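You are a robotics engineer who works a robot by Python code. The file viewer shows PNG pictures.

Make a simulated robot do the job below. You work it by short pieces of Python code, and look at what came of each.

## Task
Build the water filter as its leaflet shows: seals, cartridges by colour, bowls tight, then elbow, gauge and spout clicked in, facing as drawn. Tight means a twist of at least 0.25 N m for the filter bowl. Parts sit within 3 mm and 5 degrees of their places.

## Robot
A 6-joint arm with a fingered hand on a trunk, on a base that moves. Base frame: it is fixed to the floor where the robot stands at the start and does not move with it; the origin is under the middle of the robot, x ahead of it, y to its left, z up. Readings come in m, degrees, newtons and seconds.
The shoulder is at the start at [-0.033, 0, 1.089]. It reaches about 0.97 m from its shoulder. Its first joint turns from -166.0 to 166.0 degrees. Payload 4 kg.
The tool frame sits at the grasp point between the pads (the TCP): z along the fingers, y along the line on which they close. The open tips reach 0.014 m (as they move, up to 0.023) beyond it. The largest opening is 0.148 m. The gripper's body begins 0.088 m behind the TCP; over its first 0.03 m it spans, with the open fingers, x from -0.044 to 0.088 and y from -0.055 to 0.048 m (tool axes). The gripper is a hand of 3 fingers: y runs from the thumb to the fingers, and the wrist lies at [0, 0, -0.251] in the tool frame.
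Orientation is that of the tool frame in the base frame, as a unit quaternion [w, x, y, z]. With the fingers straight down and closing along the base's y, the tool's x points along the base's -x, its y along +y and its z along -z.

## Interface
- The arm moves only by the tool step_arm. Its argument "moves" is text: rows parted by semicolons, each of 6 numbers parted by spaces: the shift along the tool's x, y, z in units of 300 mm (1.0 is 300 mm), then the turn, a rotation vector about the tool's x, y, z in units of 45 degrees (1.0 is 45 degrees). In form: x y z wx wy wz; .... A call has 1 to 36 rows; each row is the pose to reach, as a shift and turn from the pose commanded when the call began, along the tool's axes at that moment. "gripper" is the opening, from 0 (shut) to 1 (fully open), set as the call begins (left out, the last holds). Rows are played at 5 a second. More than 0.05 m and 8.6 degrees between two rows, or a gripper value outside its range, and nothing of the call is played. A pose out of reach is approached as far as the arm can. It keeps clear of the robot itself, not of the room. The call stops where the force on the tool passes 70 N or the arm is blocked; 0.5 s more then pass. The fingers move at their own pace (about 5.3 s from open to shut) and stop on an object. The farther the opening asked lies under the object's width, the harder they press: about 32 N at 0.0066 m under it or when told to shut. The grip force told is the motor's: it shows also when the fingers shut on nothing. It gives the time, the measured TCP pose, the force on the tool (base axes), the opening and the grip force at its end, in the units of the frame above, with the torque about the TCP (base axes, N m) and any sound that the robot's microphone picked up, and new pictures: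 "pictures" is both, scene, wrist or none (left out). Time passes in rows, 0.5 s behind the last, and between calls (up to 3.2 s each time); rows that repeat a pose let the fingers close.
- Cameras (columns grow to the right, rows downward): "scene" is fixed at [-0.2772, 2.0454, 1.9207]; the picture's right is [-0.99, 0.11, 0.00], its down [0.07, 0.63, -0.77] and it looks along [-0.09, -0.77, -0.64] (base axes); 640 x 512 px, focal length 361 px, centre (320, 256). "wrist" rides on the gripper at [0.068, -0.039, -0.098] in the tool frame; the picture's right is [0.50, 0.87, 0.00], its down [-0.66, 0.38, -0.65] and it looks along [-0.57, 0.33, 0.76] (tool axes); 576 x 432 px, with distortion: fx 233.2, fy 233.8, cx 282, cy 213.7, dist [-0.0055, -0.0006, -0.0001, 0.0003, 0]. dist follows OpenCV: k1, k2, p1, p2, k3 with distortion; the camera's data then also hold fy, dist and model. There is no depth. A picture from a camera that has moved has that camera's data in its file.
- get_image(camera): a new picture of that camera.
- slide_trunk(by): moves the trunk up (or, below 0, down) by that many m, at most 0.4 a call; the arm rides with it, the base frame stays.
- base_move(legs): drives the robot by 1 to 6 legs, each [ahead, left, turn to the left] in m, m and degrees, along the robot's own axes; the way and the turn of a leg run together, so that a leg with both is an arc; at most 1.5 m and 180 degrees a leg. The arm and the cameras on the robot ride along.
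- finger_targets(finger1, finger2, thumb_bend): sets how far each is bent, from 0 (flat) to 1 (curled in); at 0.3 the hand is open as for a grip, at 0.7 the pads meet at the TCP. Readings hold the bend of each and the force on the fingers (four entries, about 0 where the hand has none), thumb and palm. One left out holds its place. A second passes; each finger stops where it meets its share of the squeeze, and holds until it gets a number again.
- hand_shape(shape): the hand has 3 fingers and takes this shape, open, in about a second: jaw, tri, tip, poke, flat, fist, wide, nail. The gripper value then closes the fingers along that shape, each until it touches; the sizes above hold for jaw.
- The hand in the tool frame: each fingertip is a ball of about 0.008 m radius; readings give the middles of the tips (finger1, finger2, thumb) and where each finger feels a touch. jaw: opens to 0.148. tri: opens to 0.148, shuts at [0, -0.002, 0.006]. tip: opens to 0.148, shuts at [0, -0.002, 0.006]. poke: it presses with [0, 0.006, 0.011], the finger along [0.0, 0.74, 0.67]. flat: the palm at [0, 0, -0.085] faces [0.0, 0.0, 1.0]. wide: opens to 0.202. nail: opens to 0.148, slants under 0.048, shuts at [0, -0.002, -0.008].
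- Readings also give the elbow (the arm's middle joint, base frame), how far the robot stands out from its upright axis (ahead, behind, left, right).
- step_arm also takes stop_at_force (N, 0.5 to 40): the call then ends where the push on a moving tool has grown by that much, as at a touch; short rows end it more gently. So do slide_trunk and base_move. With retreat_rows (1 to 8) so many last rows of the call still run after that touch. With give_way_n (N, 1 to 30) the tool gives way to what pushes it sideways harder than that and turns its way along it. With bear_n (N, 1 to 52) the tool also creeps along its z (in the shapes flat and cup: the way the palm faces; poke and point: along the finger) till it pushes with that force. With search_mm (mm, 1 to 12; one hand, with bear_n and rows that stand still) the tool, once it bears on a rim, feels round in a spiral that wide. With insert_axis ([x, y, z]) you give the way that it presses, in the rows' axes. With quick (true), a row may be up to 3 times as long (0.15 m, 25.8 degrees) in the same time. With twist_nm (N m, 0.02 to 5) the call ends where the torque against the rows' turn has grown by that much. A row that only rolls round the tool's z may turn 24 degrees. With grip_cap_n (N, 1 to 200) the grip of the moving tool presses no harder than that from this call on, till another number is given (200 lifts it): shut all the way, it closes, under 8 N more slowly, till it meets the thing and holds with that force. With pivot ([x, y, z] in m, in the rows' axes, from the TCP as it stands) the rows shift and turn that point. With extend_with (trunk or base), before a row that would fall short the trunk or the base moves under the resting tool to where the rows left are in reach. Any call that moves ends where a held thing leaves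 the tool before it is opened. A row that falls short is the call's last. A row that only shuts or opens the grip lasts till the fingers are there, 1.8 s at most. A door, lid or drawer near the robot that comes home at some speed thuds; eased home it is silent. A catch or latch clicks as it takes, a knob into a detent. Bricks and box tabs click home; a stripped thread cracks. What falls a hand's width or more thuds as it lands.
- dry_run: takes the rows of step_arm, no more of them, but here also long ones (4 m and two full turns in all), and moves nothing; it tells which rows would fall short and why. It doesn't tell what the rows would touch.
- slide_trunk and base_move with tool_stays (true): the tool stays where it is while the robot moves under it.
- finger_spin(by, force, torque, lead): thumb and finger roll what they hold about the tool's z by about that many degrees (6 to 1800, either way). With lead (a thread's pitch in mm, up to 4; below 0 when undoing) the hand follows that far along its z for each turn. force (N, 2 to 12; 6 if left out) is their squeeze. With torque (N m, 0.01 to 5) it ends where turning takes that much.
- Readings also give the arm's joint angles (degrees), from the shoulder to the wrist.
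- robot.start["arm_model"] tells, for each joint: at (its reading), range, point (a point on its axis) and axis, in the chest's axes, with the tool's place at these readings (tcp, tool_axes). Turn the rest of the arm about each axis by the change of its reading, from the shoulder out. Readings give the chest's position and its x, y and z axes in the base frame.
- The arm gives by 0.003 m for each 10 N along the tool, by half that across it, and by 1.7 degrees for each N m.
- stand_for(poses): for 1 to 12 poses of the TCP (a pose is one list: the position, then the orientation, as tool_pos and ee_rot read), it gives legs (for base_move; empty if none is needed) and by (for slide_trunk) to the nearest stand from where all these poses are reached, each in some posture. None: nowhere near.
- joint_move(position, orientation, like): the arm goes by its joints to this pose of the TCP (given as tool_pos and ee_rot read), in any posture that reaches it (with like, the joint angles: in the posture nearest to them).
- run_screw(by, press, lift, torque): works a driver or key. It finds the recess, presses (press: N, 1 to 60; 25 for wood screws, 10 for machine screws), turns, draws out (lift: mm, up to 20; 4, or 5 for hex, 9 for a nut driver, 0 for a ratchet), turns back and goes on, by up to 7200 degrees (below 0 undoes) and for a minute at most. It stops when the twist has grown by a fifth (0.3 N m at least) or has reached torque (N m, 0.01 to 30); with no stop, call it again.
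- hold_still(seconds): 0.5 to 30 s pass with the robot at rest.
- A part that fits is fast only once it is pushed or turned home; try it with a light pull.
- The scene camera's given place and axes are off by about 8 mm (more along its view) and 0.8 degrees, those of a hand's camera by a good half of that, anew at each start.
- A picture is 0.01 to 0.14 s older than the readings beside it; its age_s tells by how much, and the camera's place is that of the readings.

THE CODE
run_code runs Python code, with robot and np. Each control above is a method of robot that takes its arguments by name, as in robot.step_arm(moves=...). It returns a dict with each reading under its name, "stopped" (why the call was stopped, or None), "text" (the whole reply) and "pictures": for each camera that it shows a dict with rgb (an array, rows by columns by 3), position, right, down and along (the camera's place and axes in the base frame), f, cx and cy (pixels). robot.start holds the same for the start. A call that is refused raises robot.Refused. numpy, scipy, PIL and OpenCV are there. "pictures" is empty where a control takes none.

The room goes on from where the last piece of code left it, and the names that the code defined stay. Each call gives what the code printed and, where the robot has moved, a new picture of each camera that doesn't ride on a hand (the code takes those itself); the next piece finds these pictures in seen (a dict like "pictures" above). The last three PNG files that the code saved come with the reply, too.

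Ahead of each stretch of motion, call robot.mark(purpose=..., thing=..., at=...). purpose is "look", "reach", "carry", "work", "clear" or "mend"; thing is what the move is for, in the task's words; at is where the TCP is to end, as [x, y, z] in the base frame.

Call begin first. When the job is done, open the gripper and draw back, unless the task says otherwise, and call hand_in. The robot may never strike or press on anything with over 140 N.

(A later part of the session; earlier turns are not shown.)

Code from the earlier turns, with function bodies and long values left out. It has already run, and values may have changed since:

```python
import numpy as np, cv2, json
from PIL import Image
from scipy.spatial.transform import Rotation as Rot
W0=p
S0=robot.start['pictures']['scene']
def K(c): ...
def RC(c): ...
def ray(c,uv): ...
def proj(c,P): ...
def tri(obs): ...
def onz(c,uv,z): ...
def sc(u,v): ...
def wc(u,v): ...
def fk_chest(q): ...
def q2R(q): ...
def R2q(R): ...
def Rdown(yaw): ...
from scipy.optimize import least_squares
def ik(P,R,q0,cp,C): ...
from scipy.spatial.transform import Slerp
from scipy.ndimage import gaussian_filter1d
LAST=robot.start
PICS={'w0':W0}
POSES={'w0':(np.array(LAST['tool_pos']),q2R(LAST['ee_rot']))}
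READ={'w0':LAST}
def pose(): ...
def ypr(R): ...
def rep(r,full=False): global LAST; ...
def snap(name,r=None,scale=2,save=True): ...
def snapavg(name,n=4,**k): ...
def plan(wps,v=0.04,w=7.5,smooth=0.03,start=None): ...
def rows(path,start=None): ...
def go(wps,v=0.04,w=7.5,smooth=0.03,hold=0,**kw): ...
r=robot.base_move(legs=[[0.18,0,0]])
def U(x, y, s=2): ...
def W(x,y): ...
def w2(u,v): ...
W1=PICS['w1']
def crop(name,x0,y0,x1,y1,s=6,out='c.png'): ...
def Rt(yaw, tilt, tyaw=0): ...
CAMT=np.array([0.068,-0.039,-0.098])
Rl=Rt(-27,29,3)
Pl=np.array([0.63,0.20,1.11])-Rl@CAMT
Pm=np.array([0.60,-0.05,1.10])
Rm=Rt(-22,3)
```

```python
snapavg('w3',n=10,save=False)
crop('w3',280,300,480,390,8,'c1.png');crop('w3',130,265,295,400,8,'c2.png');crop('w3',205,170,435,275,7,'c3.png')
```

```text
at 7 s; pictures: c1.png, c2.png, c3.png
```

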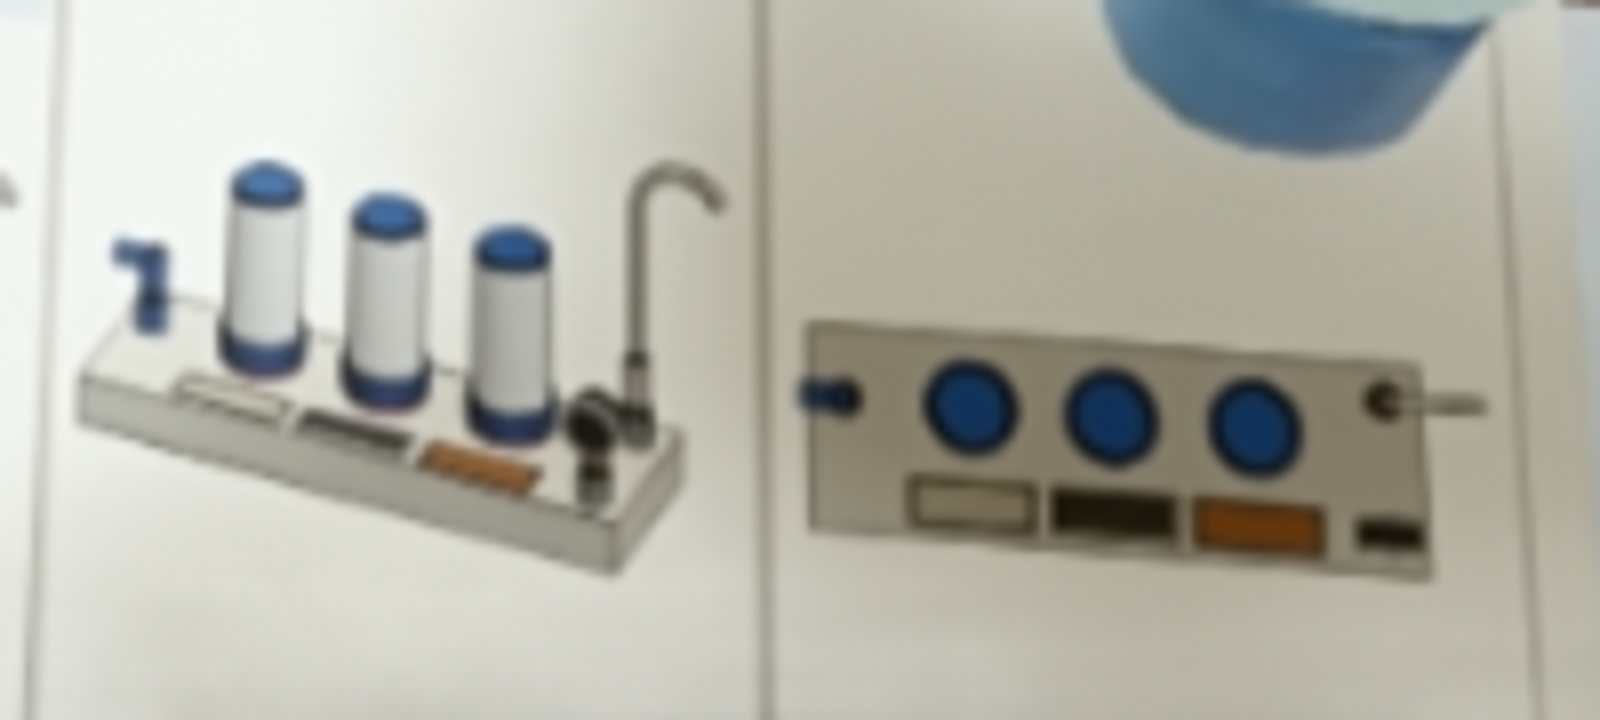

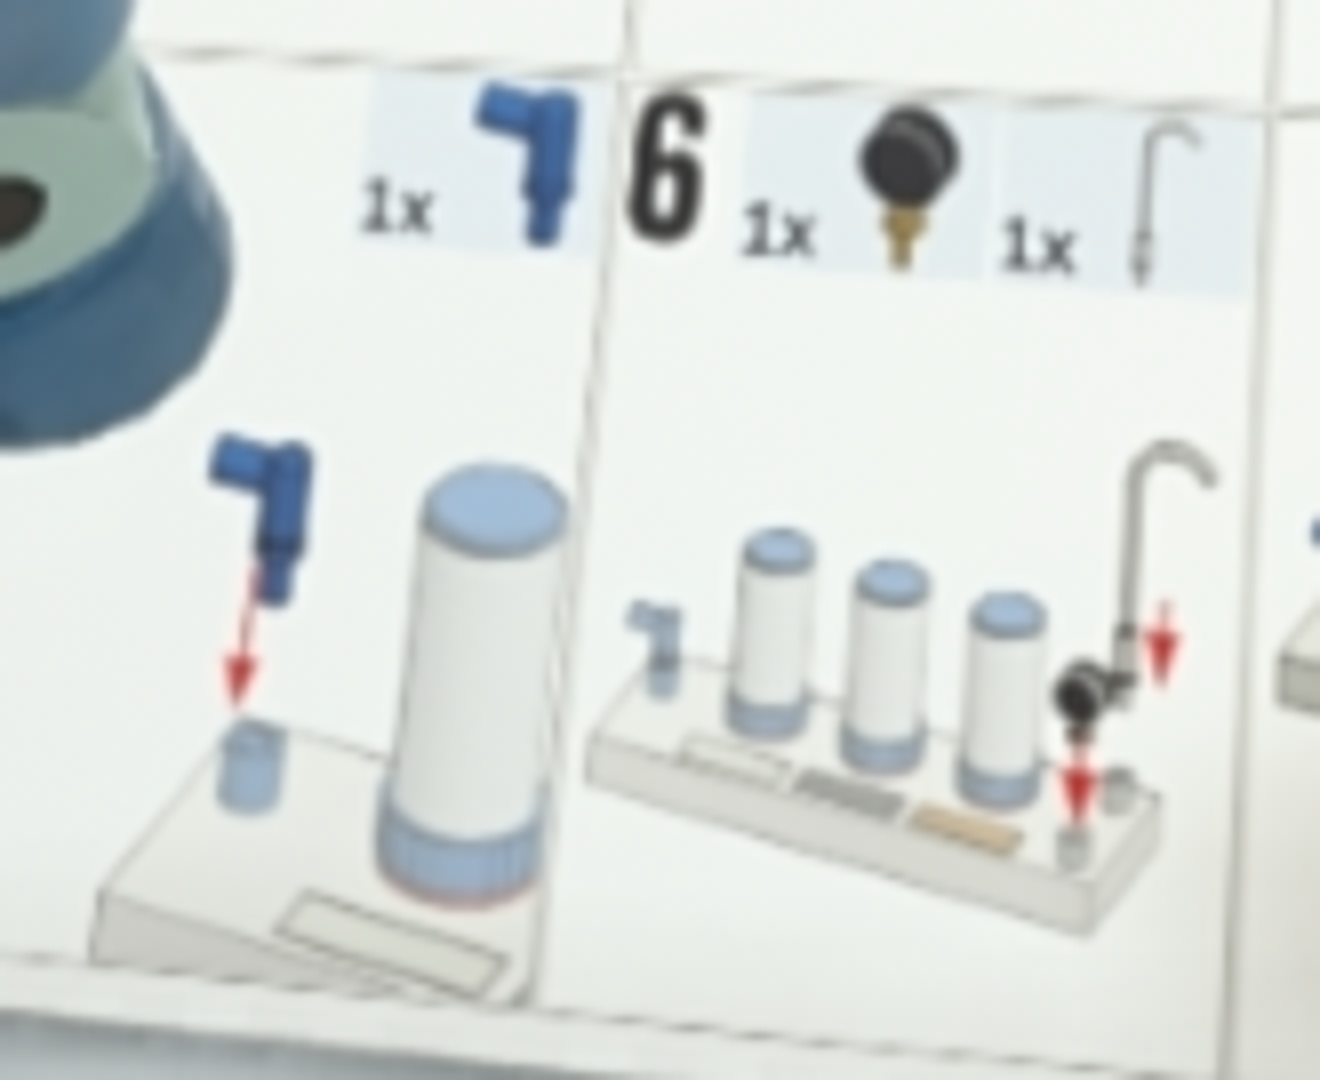

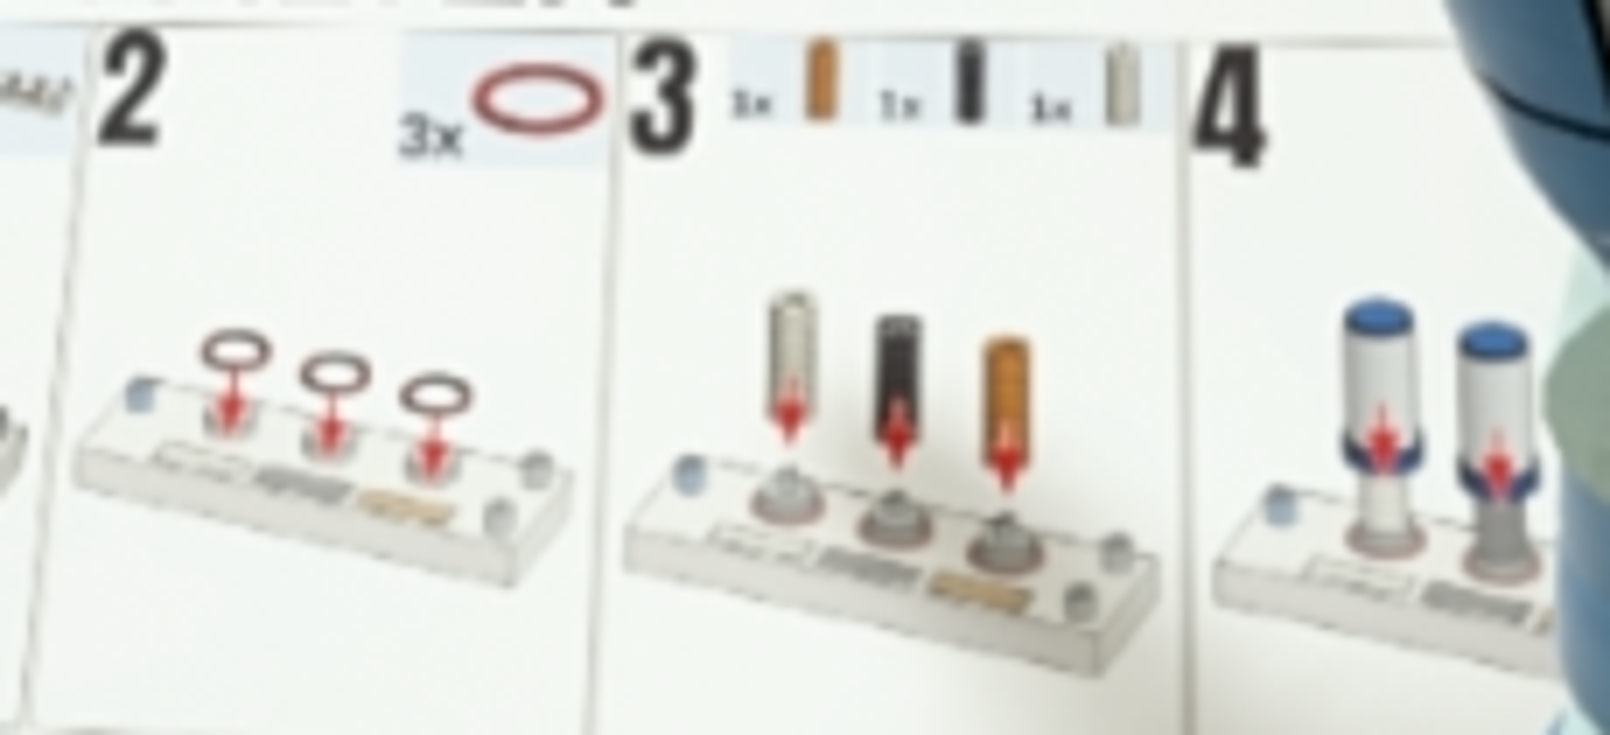

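```python
for k in PICS:
    P,R=POSES[k];c=PICS[k]
    print(k,R.T@(c['position']-P),(R.T@RC(c)).T.ravel())
W2=PICS['w2']
F={'postL':[('w0',w2(545,430)),('w1',U(423,298)),('w2',U(452,493))],
'postM':[('w1',U(477,322)),('w2',U(560,508))],
'postR':[('w0',w2(810,512)),('w1',U(541,349)),('w2',U(675,525))],
'sockIn':[('w0',w2(440,412)),('w1',U(380,286)),('w2',U(363,487))],
'sockOut':[('w0',w2(965,562)),('w1',U(614,369)),('w2',U(779,528))],
'sockBar':[('w0',w2(893,642)),('w1',U(573,417)),('w2',U(791,630))],
'orange':[('w0',w2(565,560)),('w1',U(404,383)),('w2',U(578,707))],
'white':[('w1',U(453,410)),('w2',U(696,732))],
'black':[('w0',w2(797,647)),('w2',U(820,757))],
'bowl1':[('w0',w2(437,468)),('w1',U(343,337)),('w2',U(437,665))],
'bowl2':[('w0',w2(335,416)),('w2',U(310,612))],
'bowl3':[('w0',w2(196,368)),('w2',U(152,580))],
'seal1':[('w0',w2(372,762)),('w1',U(322,472))],
'seal2':[('w0',w2(250,702)),('w2',U(288,845))],
'seal3':[('w0',w2(140,650)),('w2',U(157,812))],
'boardFR':[('w0',w2(1100,675)),('w1',U(683,419)),('w2',U(840,548))]}
EST={}
for n,o in F.items():
    EST[n],e=tri([(PICS[k],uv) for k,uv in o]);print(n,EST[n],e)
crop('w2',160,220,440,420,5,'c1.png');crop('w2',30,260,270,432,6,'c2.png')
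```

```text
w0 [ 0.0674 -0.0387 -0.0981] [ 0.4992  0.8665 -0.0011 -0.6547  0.3764 -0.6555 -0.5675  0.328   0.7552]
w1 [ 0.0695 -0.0403 -0.0979] [ 0.4999  0.8661  0.0017 -0.6548  0.3792 -0.6537 -0.5669  0.3256  0.7567]
w2 [ 0.0686 -0.0389 -0.0957] [ 0.5013  0.8653  0.0005 -0.6549  0.3798 -0.6533 -0.5655  0.3272  0.7571]
w3 [ 0.0683 -0.0376 -0.0977] [ 0.5014  0.8652  0.0023 -0.6538  0.3806 -0.654  -0.5667  0.3264  0.7565]
postL [0.7167 0.07   0.8986] [0.59, 0.72, 0.3]
postM [ 0.7161 -0.0143  0.8945] [0.52, 0.79]
postR [ 0.7125 -0.1024  0.8969] [1.32, 1.79, 0.44]
sockIn [0.7173 0.147  0.8906] [0.85, 0.85, 0.27]
sockOut [ 0.7295 -0.183   0.8866] [0.41, 0.58, 0.39]
sockBar [ 0.6509 -0.1799  0.8849] [0.69, 0.8, 0.17]
orange [ 0.5762 -0.0494  0.9283] [0.81, 0.66, 1.15]
white [ 0.5742 -0.1091  0.9257] [0.42, 0.79]
black [ 0.5719 -0.1674  0.9276] [0.19, 0.4]
bowl1 [0.5791 0.0203 0.9512] [1.01, 0.97, 1.26]
bowl2 [0.5941 0.0951 0.9526] [0.71, 1.87]
bowl3 [0.5981 0.1916 0.9524] [1.15, 3.22]
seal1 [0.498  0.0227 0.8373] [0.77, 0.95]
seal2 [0.5039 0.1091 0.8373] [0.87, 2.42]
seal3 [0.5068 0.1946 0.8369] [0.66, 1.93]
boardFR [ 0.7591 -0.2594  0.8246] [0.63, 0.82, 0.33]
at 7 s; pictures: c1.png, c2.png
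```

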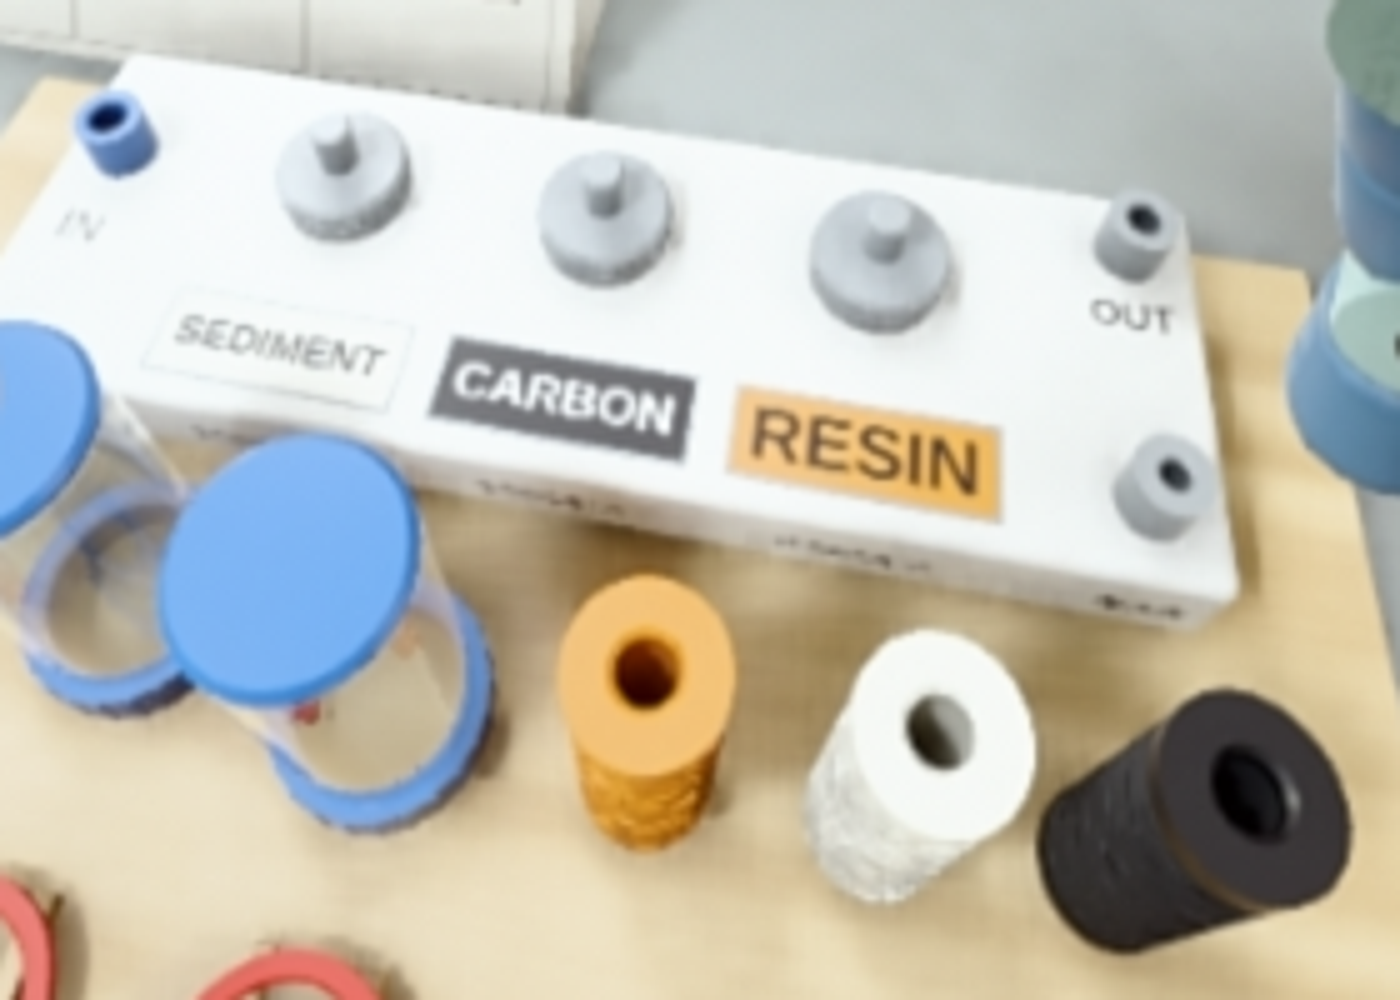

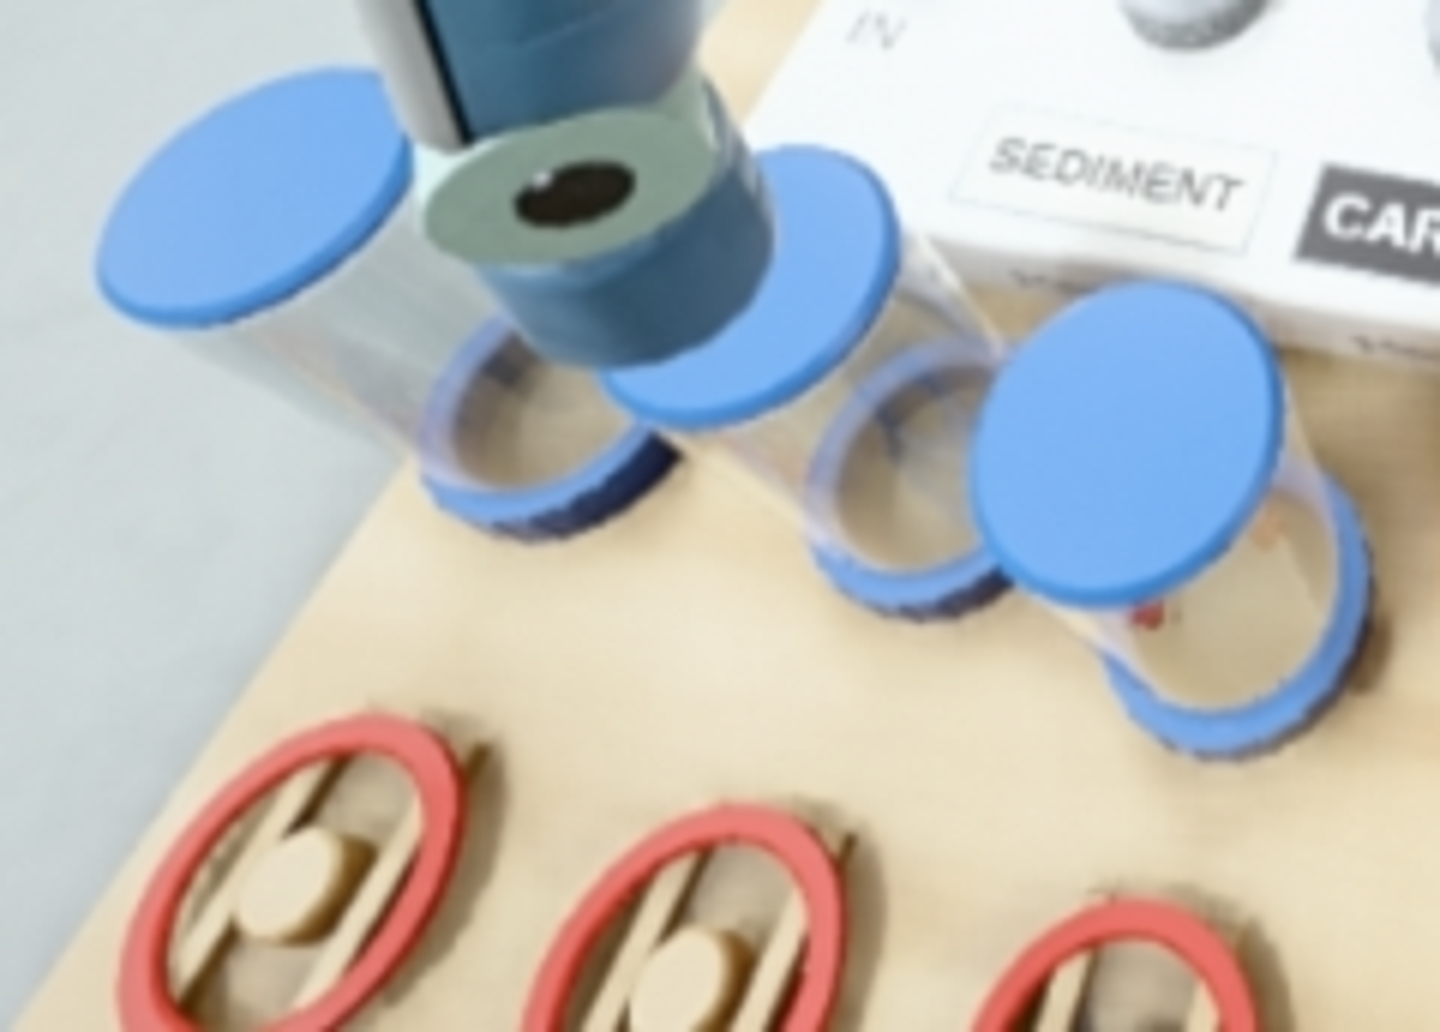

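```python
RCT=np.array([[0.5,0.866025,0],[-0.6545,0.3779,-0.6547],[-0.567,0.3274,0.7559]]).T
u_,_,v_=np.linalg.svd(RCT);RCT=u_@v_
CAMT=np.array([0.068,-0.0392,-0.098])
def campose(c):
    R=RC(c)@RCT.T;return c['position']-R@CAMT,R
def fkpose(r):
    C=np.array(r['chest axes']).T;a,b,_=fk_chest(r['joint angles']);return C@a+np.array(r['chest position']),C@b
def cmp(k):
    for n,(P,R) in [('read',POSES[k]),('cam',campose(PICS[k])),('fk',fkpose(READ[k]))]: print(k,n,P,ypr(R).round(2))
robot.mark(purpose='reach',thing='seal',at=[0.507,0.195,0.85])
go([([0.507,0.195,0.985],Rdown(-90))],gripper=0.53);snapavg('w4')
print(LAST['text'])
for k in PICS: cmp(k)
```

```text
t 9.1 stop None pos [0.5048 0.1953 0.9864] ypr [-89.84  -0.16  -0.  ] F [0.0, 1.1, -0.1] M [0.0, -0.03, -0.02] w 0.0782 gf 0.0 ff [0.0, 0.1, 0.0, 0.0, 0.0, 0.1]
  extra {"joints allow a turn about the tool's z of": [130.0, -200.0]}
t: 9.1
tool_pos: [0.5048, 0.1953, 0.9864]
ee_rot: [0.001, 0.706, 0.708, -0.001]
wrist_force: [0.0, 1.1, -0.1]
moment: [0.0, -0.03, -0.02]
grip_width: 0.0782
gripper_force: 0.0
shape: jaw
bend: [0.49, 0.49, 0.49]
finger forces: [0.0, 0.1, 0.0, 0.0, 0.0, 0.1]
fingertips: [[0.0412, 0.0226, 0.0059], [-0.0409, 0.0231, 0.0059], [0.0006, -0.0466, 0.0056]]
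joint angles: [-30.6, 6.0, 0.0, 118.2, -6.5, 48.1, 34.7]
elbow: [0.2725, 0.0404, 1.4437]
joints allow a turn about the tool's z of: [130.0, -200.0]
trunk travel left (down, up): [-0.241, 0.076]
robot x, y, heading: [0.1805, 0.0001, -0.0]
stands out: [0.386, 0.297, 0.357, 0.26]
chest position: [0.1175, 0.0002, 1.0941]
chest axes: [[0.9871, 0.0014, -0.1603], [-0.0015, 1.0, -0.0002], [0.1603, 0.0004, 0.9871]]
w0 read [ 0.2791 -0.3077  1.1157] [0. 0. 0.]
w0 cam [ 0.2798 -0.3071  1.1159] [-0.05 -0.02  0.08]
w0 fk [ 0.2802 -0.3074  1.1164] [ 0.04 -0.   -0.04]
w1 read [ 0.4601 -0.3062  1.1162] [0.11 0.   0.  ]
w1 cam [ 0.4586 -0.3075  1.116 ] [ 0.1   0.02 -0.12]
w1 fk [ 0.4599 -0.3074  1.1167] [ 0.13  0.03 -0.04]
w2 read [ 0.5977 -0.0506  1.1011] [-22.17  -2.72   1.  ]
w2 cam [ 0.5972 -0.0501  1.0986] [-22.08  -2.65   0.92]
w2 fk [ 0.5987 -0.051   1.1014] [-22.12  -2.73   0.92]
w3 read [0.7477 0.2061 1.0597] [-30.33 -24.91  15.59]
w3 cam [0.7482 0.2075 1.0596] [-30.24 -24.94  15.41]
w3 fk [0.748  0.2074 1.0615] [-30.2  -24.94  15.51]
w4 read [0.5048 0.1953 0.9864] [-89.84  -0.16  -0.  ]
w4 cam [0.5061 0.1963 0.9869] [-89.9   -0.12  -0.05]
w4 fk [0.5063 0.1956 0.9886] [-89.99  -0.17   0.02]
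at 9 s; pictures: scene, w4.png
```

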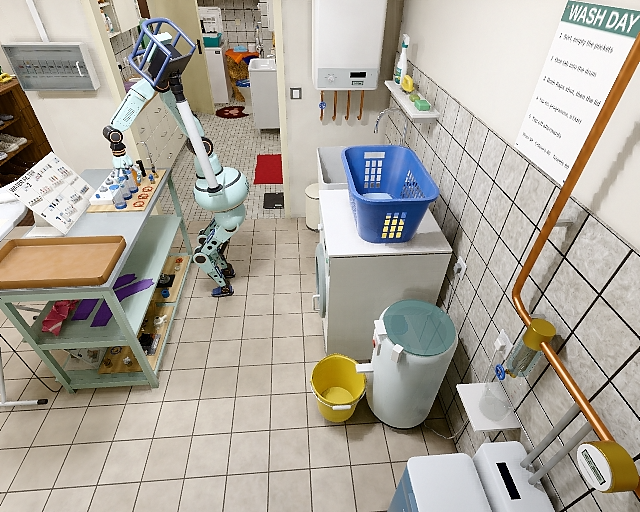

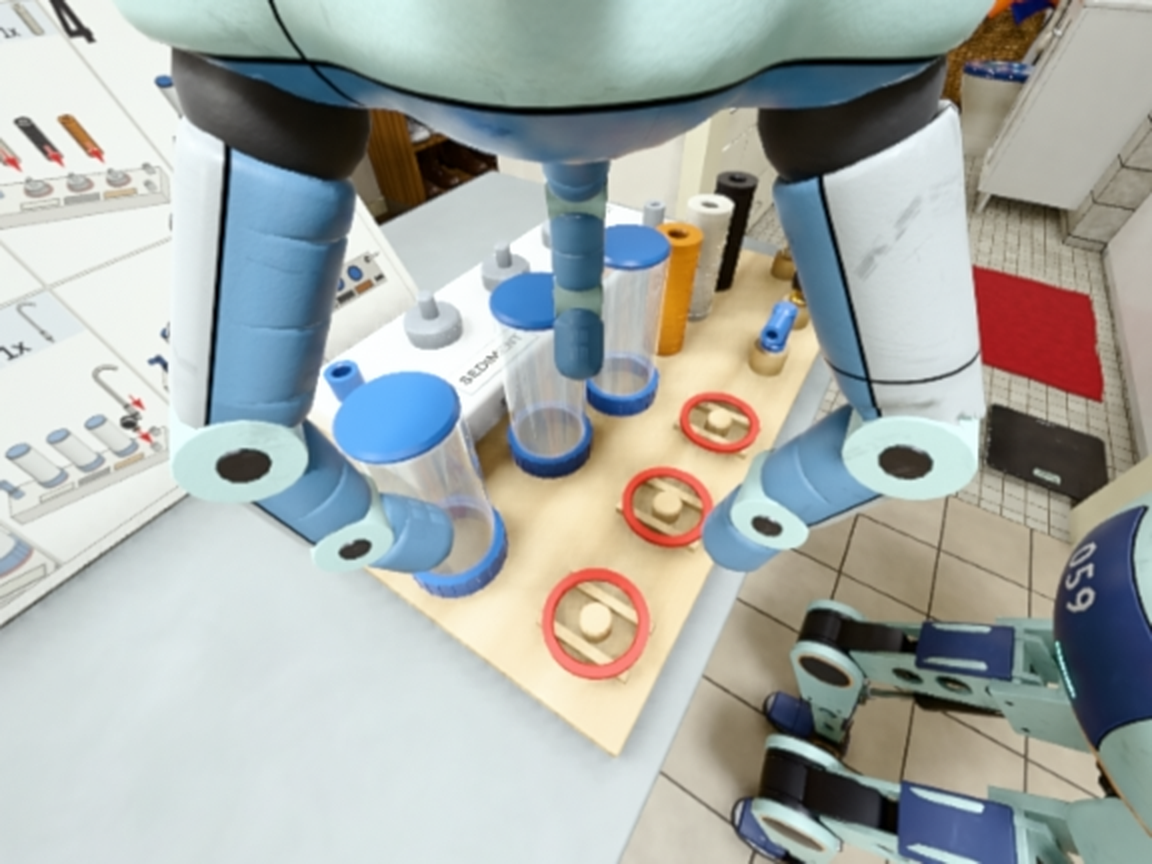

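```python
from scipy.ndimage import map_coordinates
FKOFF=np.array([-0.0005,0,-0.0013])
def fused(k):
    a=[POSES[k],campose(PICS[k]),fkpose(READ[k])]
    P=(a[0][0]+a[1][0]+2*(a[2][0]+FKOFF))/4
    return P,Rot.from_matrix([x[1] for x in a]).mean().as_matrix()
CAL=np.zeros(6);DP={}
def toolpose(k,dp=None):
    if k not in FUS: FUS[k]=fused(k)
    P,R=FUS[k]; d=DP.get(k,np.zeros(6)) if dp is None else dp
    return P+d[:3],Rot.from_rotvec(d[3:]).as_matrix()@R
FUS={}
def cam(k,cal=None,dp=None):
    cal=CAL if cal is None else cal
    P,R=(np.zeros(3),np.eye(3)) if k is None else toolpose(k,dp)
    Rc=R@RCT@Rot.from_rotvec(cal[3:]).as_matrix()
    c=dict(PICS[k or 'w0']);c.update(position=P+R@(CAMT+cal[:3]),right=Rc[:,0],down=Rc[:,1],along=Rc[:,2]);return c
def circ(C,a): return np.c_[C[0]+C[3]*np.cos(a),C[1]+C[3]*np.sin(a),np.full(len(a),C[2])]
def samp(im,uv): return map_coordinates(im,[uv[...,1],uv[...,0]],order=1,mode='nearest')
def rays(uv):
    x=cv2.undistortPoints(np.array(uv,float).reshape(-1,1,2),K(W0),W0['dist'])[:,0];return np.c_[x,np.ones(len(x))]
def edges(k,C,mode,rad=3,n=48,shift=(0,0),c=None,thr=12):
    c=c or cam(k);im=PICS[k]['rgb'].astype(float);a=np.linspace(0,2*np.pi,n,endpoint=False)
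    p=proj(c,circ(C,a));t=proj(c,circ(C,a+.01))-p;nn=np.c_[t[:,1],-t[:,0]];nn/=np.linalg.norm(nn,axis=1)[:,None]
    nn*=np.sign(((p-p.mean(0))*nn).sum(1))[:,None];p=p+shift
    s=np.arange(-rad-1,rad+1.01,.1);uv=p[:,None]+s[None,:,None]*nn[:,None]
    pr=np.stack([samp(im[...,i],uv) for i in range(3)],-1);out=[]
    for i in range(n):
        if not(3<p[i,0]<572 and 3<p[i,1]<428): continue
        if mode=='red':
            f=(pr[i,:,0]-pr[i,:,1]);m=f>max(70,(f.max()+30)/2)
            if m.sum()<10 or m[0] or m[-1]: continue
            out.append(np.r_[p[i]+nn[i]*s[m].mean(),m.sum()*.1])
        else:
            g=gaussian_filter1d(pr[i],5,axis=0,order=1)*10
            g=np.linalg.norm(g,axis=1) if mode=='any' else g.sum(1)/1.73*(1 if mode=='dark' else -1) if mode in('dark','light') else (g[:,0]-g[:,2])
            j=10+np.argmax(g[10:-10])
            if g[j]<thr or j==10 or j==len(s)-11: continue
            out.append(np.r_[p[i]+nn[i]*s[j],g[j]])
    return np.array(out).reshape(-1,3)
def cres(c,C,d):
    Rc=np.array([c['right'],c['down'],c['along']]).T
    def f(d):
        D=d@Rc.T;X=c['position']+D*((C[2]-c['position'][2])/D[:,2])[:,None];return np.hypot(X[:,0]-C[0],X[:,1]-C[1])-C[3]
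    f0=f(d);e=1e-5;g=np.hypot(f(d+[e,0,0])-f0,f(d+[0,e,0])-f0)/e/233.5
    return f0/g
CIR={};COBS={};PTS={};POBS={}
def addc(n,k,mode,guess=None,rad=3,tol=.6,**kw):
    C=CIR[n].copy();c=cam(k)
    if guess is not None: C[:2]=onz(c,guess,C[2])[:2]
    for it in range(3):
        e=edges(k,C,mode,rad if (mode=='red' or it==0) else min(rad,2),**kw)
        if len(e)<8: print('few',n,k);return
        d=rays(e[:,:2]);o=least_squares(lambda x:cres(c,[x[0],x[1],C[2],x[2]],d),C[[0,1,3]],loss='cauchy',f_scale=.4,x_scale=1e-3);C[[0,1,3]]=o.x
    m=np.abs(o.fun)<tol;COBS[n,k]=e[m,:2];print(n,k,m.sum(),C,'rms %.2f'%o.fun[m].std(),'med %.1f'%np.median(e[:,2]))
def BA(show=True):
    global CAL
    ks=sorted({k for n,k in COBS}|{k for n,k in POBS});cs=sorted({n for n,k in COBS});ps=sorted({n for n,k in POBS})
    x0=np.r_[CAL,np.concatenate([DP.get(k,np.zeros(6)) for k in ks]),np.concatenate([CIR[n] for n in cs]),np.concatenate([PTS[n] for n in ps]) if ps else []]
    D={q:rays(v) for q,v in COBS.items()};DQ={q:rays(v)[0] for q,v in POBS.items()}
    def un(x):
        i=6;dp={k:x[i+6*j:i+6*j+6] for j,k in enumerate(ks)};i+=6*len(ks)
        ci={n:x[i+4*j:i+4*j+4] for j,n in enumerate(cs)};i+=4*len(cs)
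        return x[:6],dp,ci,{n:x[i+3*j:i+3*j+3] for j,n in enumerate(ps)}
    def f(x):
        cal,dp,ci,pt=un(x);cm={k:cam(k,cal,dp[k]) for k in ks}
        r=[cal/np.r_[[.004]*3,[.008]*3]]+[dp[k]/np.r_[[.0005]*3,[.001]*3] for k in ks]
        for (n,k),d in D.items(): r.append(cres(cm[k],ci[n],d)/(.25*np.sqrt(max(len(d)/6,1))))
        for (n,k),d in DQ.items():
            c=cm[k];q=pt[n]-c['position'];z=q@c['along'];r.append(np.array([q@c['right']/z-d[0],q@c['down']/z-d[1]])*233.5/.4)
        for n in cs: r.append((ci[n]-CIR[n])/.02)
        for g,j in TIES:
            v=np.array([(ci[n] if n in ci else pt[n])[j] for n in g if n in ci or n in pt])
            if len(v)>1: r.append((v-v.mean())/.0001)
        return np.concatenate(r)
    o=least_squares(f,x0,x_scale=1e-3,loss='soft_l1',f_scale=2,max_nfev=25)
    CAL,dp,ci,pt=un(o.x);DP.update(dp);CIR.update(ci);PTS.update(pt)
    sd=un(np.sqrt(np.diag(np.linalg.pinv(o.jac.T@o.jac))))
    print('cost',o.cost,'CAL',CAL[:3]*1e3,np.degrees(CAL[3:]),'sd',sd[0][:3]*1e3,np.degrees(sd[0][3:]))
    if show:
        for k in ks: print(k,(dp[k][:3]*1e3).round(1),np.degrees(dp[k][3:]).round(2))
        for n in cs: print(n,CIR[n],(sd[2][n]*1e3).round(1))
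        for n in ps: print(n,PTS[n],(sd[3][n]*1e3).round(1),[round(float(np.linalg.norm(proj(cam(k),PTS[n])[0]-v)),1) for (m,k),v in POBS.items() if m==n])
def view(k,x0=0,y0=0,x1=576,y1=432,s=3,out='v.png',circs=(),pts=(),obs=False,c=None):
    im=np.array(Image.fromarray(PICS[k]['rgb']).rotate(180).crop((x0,y0,x1,y1)).resize(((x1-x0)*s,(y1-y0)*s),Image.BICUBIC));c=c or cam(k)
    T=lambda uv:(int(round((575-uv[0]-x0+.5)*s-.5)),int(round((431-uv[1]-y0+.5)*s-.5)))
    for C in circs:
        for uv in proj(c,circ(C,np.linspace(0,2*np.pi,40))): cv2.circle(im,T(uv),1,(0,255,0),-1)
    for P in pts: cv2.circle(im,T(proj(c,P)[0]),2,(255,0,255),-1)
    if obs:
        for (n,kk),v in COBS.items():
            if kk==k:
                for uv in v: cv2.circle(im,T(uv),1,(255,255,0),-1)
    Image.fromarray(im).save(out)
def V(x,y,x0,y0,s): return (575-(x0+(x+.5)/s-.5),431-(y0+(y+.5)/s-.5))
F['seal1'].append(('w4',U(720,422)));F['seal2'].append(('w4',U(668,506)));F['seal3'].append(('w4',U(596,622)))
F['sockIn'].append(('w4',U(340,371)));F['orange'].append(('w4',U(677,234)));F['white'].append(('w4',U(709,204)))
for n in('seal1','seal2','seal3'):
    CIR[n]=np.r_[EST[n],.025]
    for k,uv in F[n]: addc(n,k,'red',uv,rad=7)
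for n in('orange','white','sockIn','sockOut','sockBar'):
    CIR[n]=np.r_[EST[n],.0062 if n[0]!='s' else .005]
    for k,uv in F[n]:
        if k in('w1','w2') or (k,n)==('w4','sockIn'): addc(n,k,'dark',uv,rad=2)
TIES=[(['seal1','seal2','seal3'],2),(['seal1','seal2','seal3'],3),(['orange','white','black'],2),(['sockIn','sockOut','sockBar'],2)]
BA()
view('w4',150,80,420,390,5,'v.png',obs=True)
```

```text
seal1 w0 44 [0.4986 0.025  0.8373 0.0249] rms 0.18 med 2.2
seal1 w1 41 [0.4992 0.0227 0.8373 0.0251] rms 0.21 med 3.0
seal1 w4 48 [0.4982 0.0176 0.8373 0.0251] rms 0.18 med 4.6
seal2 w0 42 [0.5023 0.1099 0.8373 0.0248] rms 0.15 med 2.0
seal2 w2 26 [0.5045 0.1063 0.8373 0.0252] rms 0.14 med 6.2
seal2 w4 43 [0.5022 0.1016 0.8373 0.0251] rms 0.14 med 5.1
seal3 w0 29 [0.5054 0.1949 0.8369 0.0244] rms 0.09 med 1.6
seal3 w2 37 [0.5076 0.1913 0.8369 0.0253] rms 0.19 med 6.2
seal3 w4 48 [0.506  0.1854 0.8369 0.025 ] rms 0.15 med 6.1
orange w1 48 [ 0.5745 -0.0516  0.9283  0.0062] rms 0.13 med 95.6
orange w2 48 [ 0.5775 -0.0508  0.9283  0.0066] rms 0.18 med 91.5
white w1 48 [ 0.5737 -0.109   0.9257  0.006 ] rms 0.10 med 110.6
white w2 48 [ 0.5759 -0.1101  0.9257  0.0065] rms 0.13 med 110.1
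sockIn w1 48 [0.7168 0.1454 0.8906 0.0057] rms 0.15 med 83.7
sockIn w2 48 [0.7196 0.1476 0.8906 0.0056] rms 0.08 med 113.3
sockIn w4 48 [0.7103 0.1491 0.8906 0.0055] rms 0.16 med 84.7
sockOut w1 48 [ 0.7293 -0.1836  0.8866  0.0042] rms 0.08 med 122.0
sockOut w2 48 [ 0.7308 -0.1827  0.8866  0.0047] rms 0.09 med 105.4
sockBar w1 48 [ 0.651  -0.1799  0.8849  0.0035] rms 0.10 med 128.1
sockBar w2 48 [ 0.6525 -0.1803  0.8849  0.0039] rms 0.10 med 104.6
cost 48.216815766508965 CAL [ 4.6168 -3.9337 -0.6307] [ 0.2934 -0.1175  0.0862] sd [1.1905 1.3545 3.4493] [0.105  0.1234 0.1075]
w0 [-0.1 -0.3 -0.1] [-0.01  0.01 -0.02]
w1 [-0.1  0.2 -0.1] [ 0.02  0.07 -0.  ]
w2 [ 0.2 -0.  -0.6] [-0.08 -0.04 -0.08]
w4 [-0.   0.1  1.2] [-0.01 -0.05  0.1 ]
orange [ 0.5716 -0.0532  0.9236  0.0066] [0.7 0.9 3.6 0.1]
seal1 [0.4939 0.0196 0.8344 0.0253] [0.9 0.8 3.7 0.1]
seal2 [0.4979 0.1047 0.8345 0.0253] [1.  0.9 3.7 0.1]
seal3 [0.5016 0.1898 0.8344 0.0253] [1.1 0.9 3.7 0.1]
sockBar [ 0.6461 -0.1843  0.882   0.0038] [0.7 0.8 3.7 0.1]
sockIn [0.7177 0.1488 0.882  0.0057] [0.7 0.8 3.7 0.1]
sockOut [ 0.7261 -0.1876  0.882   0.0046] [0.7 0.8 3.7 0.1]
white [ 0.5692 -0.113   0.9235  0.0065] [0.7 0.9 3.6 0.1]
at 9 s; pictures: v.png
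```

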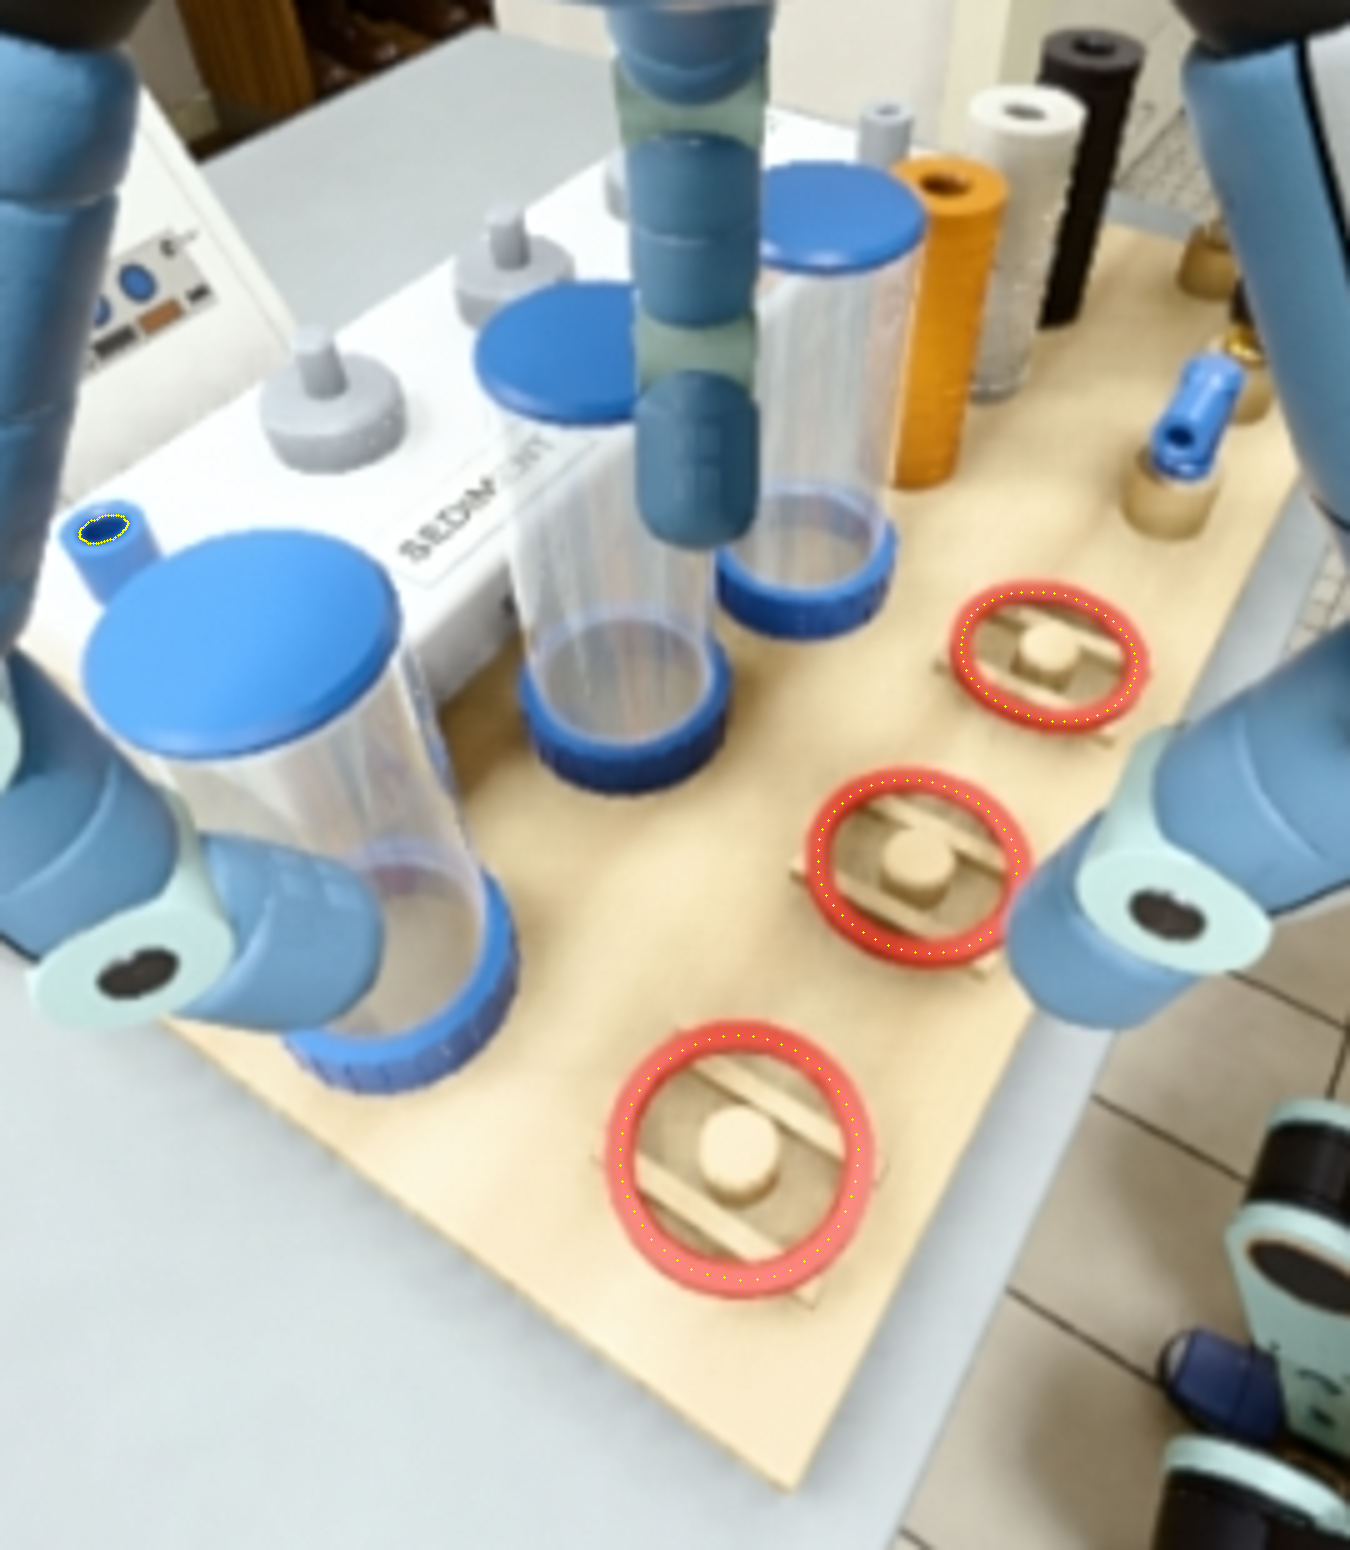

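```python
def sph(c,P,r,n=30):
    d=P-c['position'];L=np.linalg.norm(d);d=d/L;a=np.cross(d,[.3,.5,.8]);a/=np.linalg.norm(a);b=np.cross(d,a)
    t=np.linspace(0,2*np.pi,n);return list(P-d*r*r/L+r*np.sqrt(1-(r/L)**2)*(np.outer(np.cos(t),a)+np.outer(np.sin(t),b)))
ct=cam(None)
for k in('w2','w4'):
    pts=sum([sph(ct,np.array(t),.008) for t in READ[k]['fingertips']],[])
    view(k,60,70,510,340,4,'f'+k+'.png',pts=pts,c=ct)
# knuckle discs: mirror pair
def disc(uv,az,side,h=.0115):
    e=np.array([np.cos(np.radians(az)),np.sin(np.radians(az)),0]);n=np.array([-e[1],e[0],0])*side
    d=ray(ct,uv);t=(h-ct['position']@n)/(d@n);X=ct['position']+t*d;return np.array([X@e,X[2]])
for h in(.009,.0115):
  for a,b in[((219,464),(914,462)),((252,583),(897,581)),((243,465),(906,461)),((355,549),(766,525))]:
    print(h,disc(U(*a),30,-1,h),disc(U(*b),-90,1,h))
```

```text
0.009 [ 0.0681 -0.0423] [ 0.0656 -0.0409]
0.009 [ 0.0789 -0.0113] [ 0.0776 -0.0101]
0.009 [ 0.0657 -0.0405] [ 0.0646 -0.0405]
0.009 [ 0.0607 -0.0076] [ 0.0516 -0.0093]
0.0115 [ 0.067  -0.0445] [ 0.0647 -0.0432]
0.0115 [ 0.0774 -0.0147] [ 0.0762 -0.0135]
0.0115 [ 0.0647 -0.0427] [ 0.0637 -0.0428]
0.0115 [ 0.06   -0.0111] [ 0.0512 -0.0128]
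at 9 s; pictures: fw2.png, fw4.png
```

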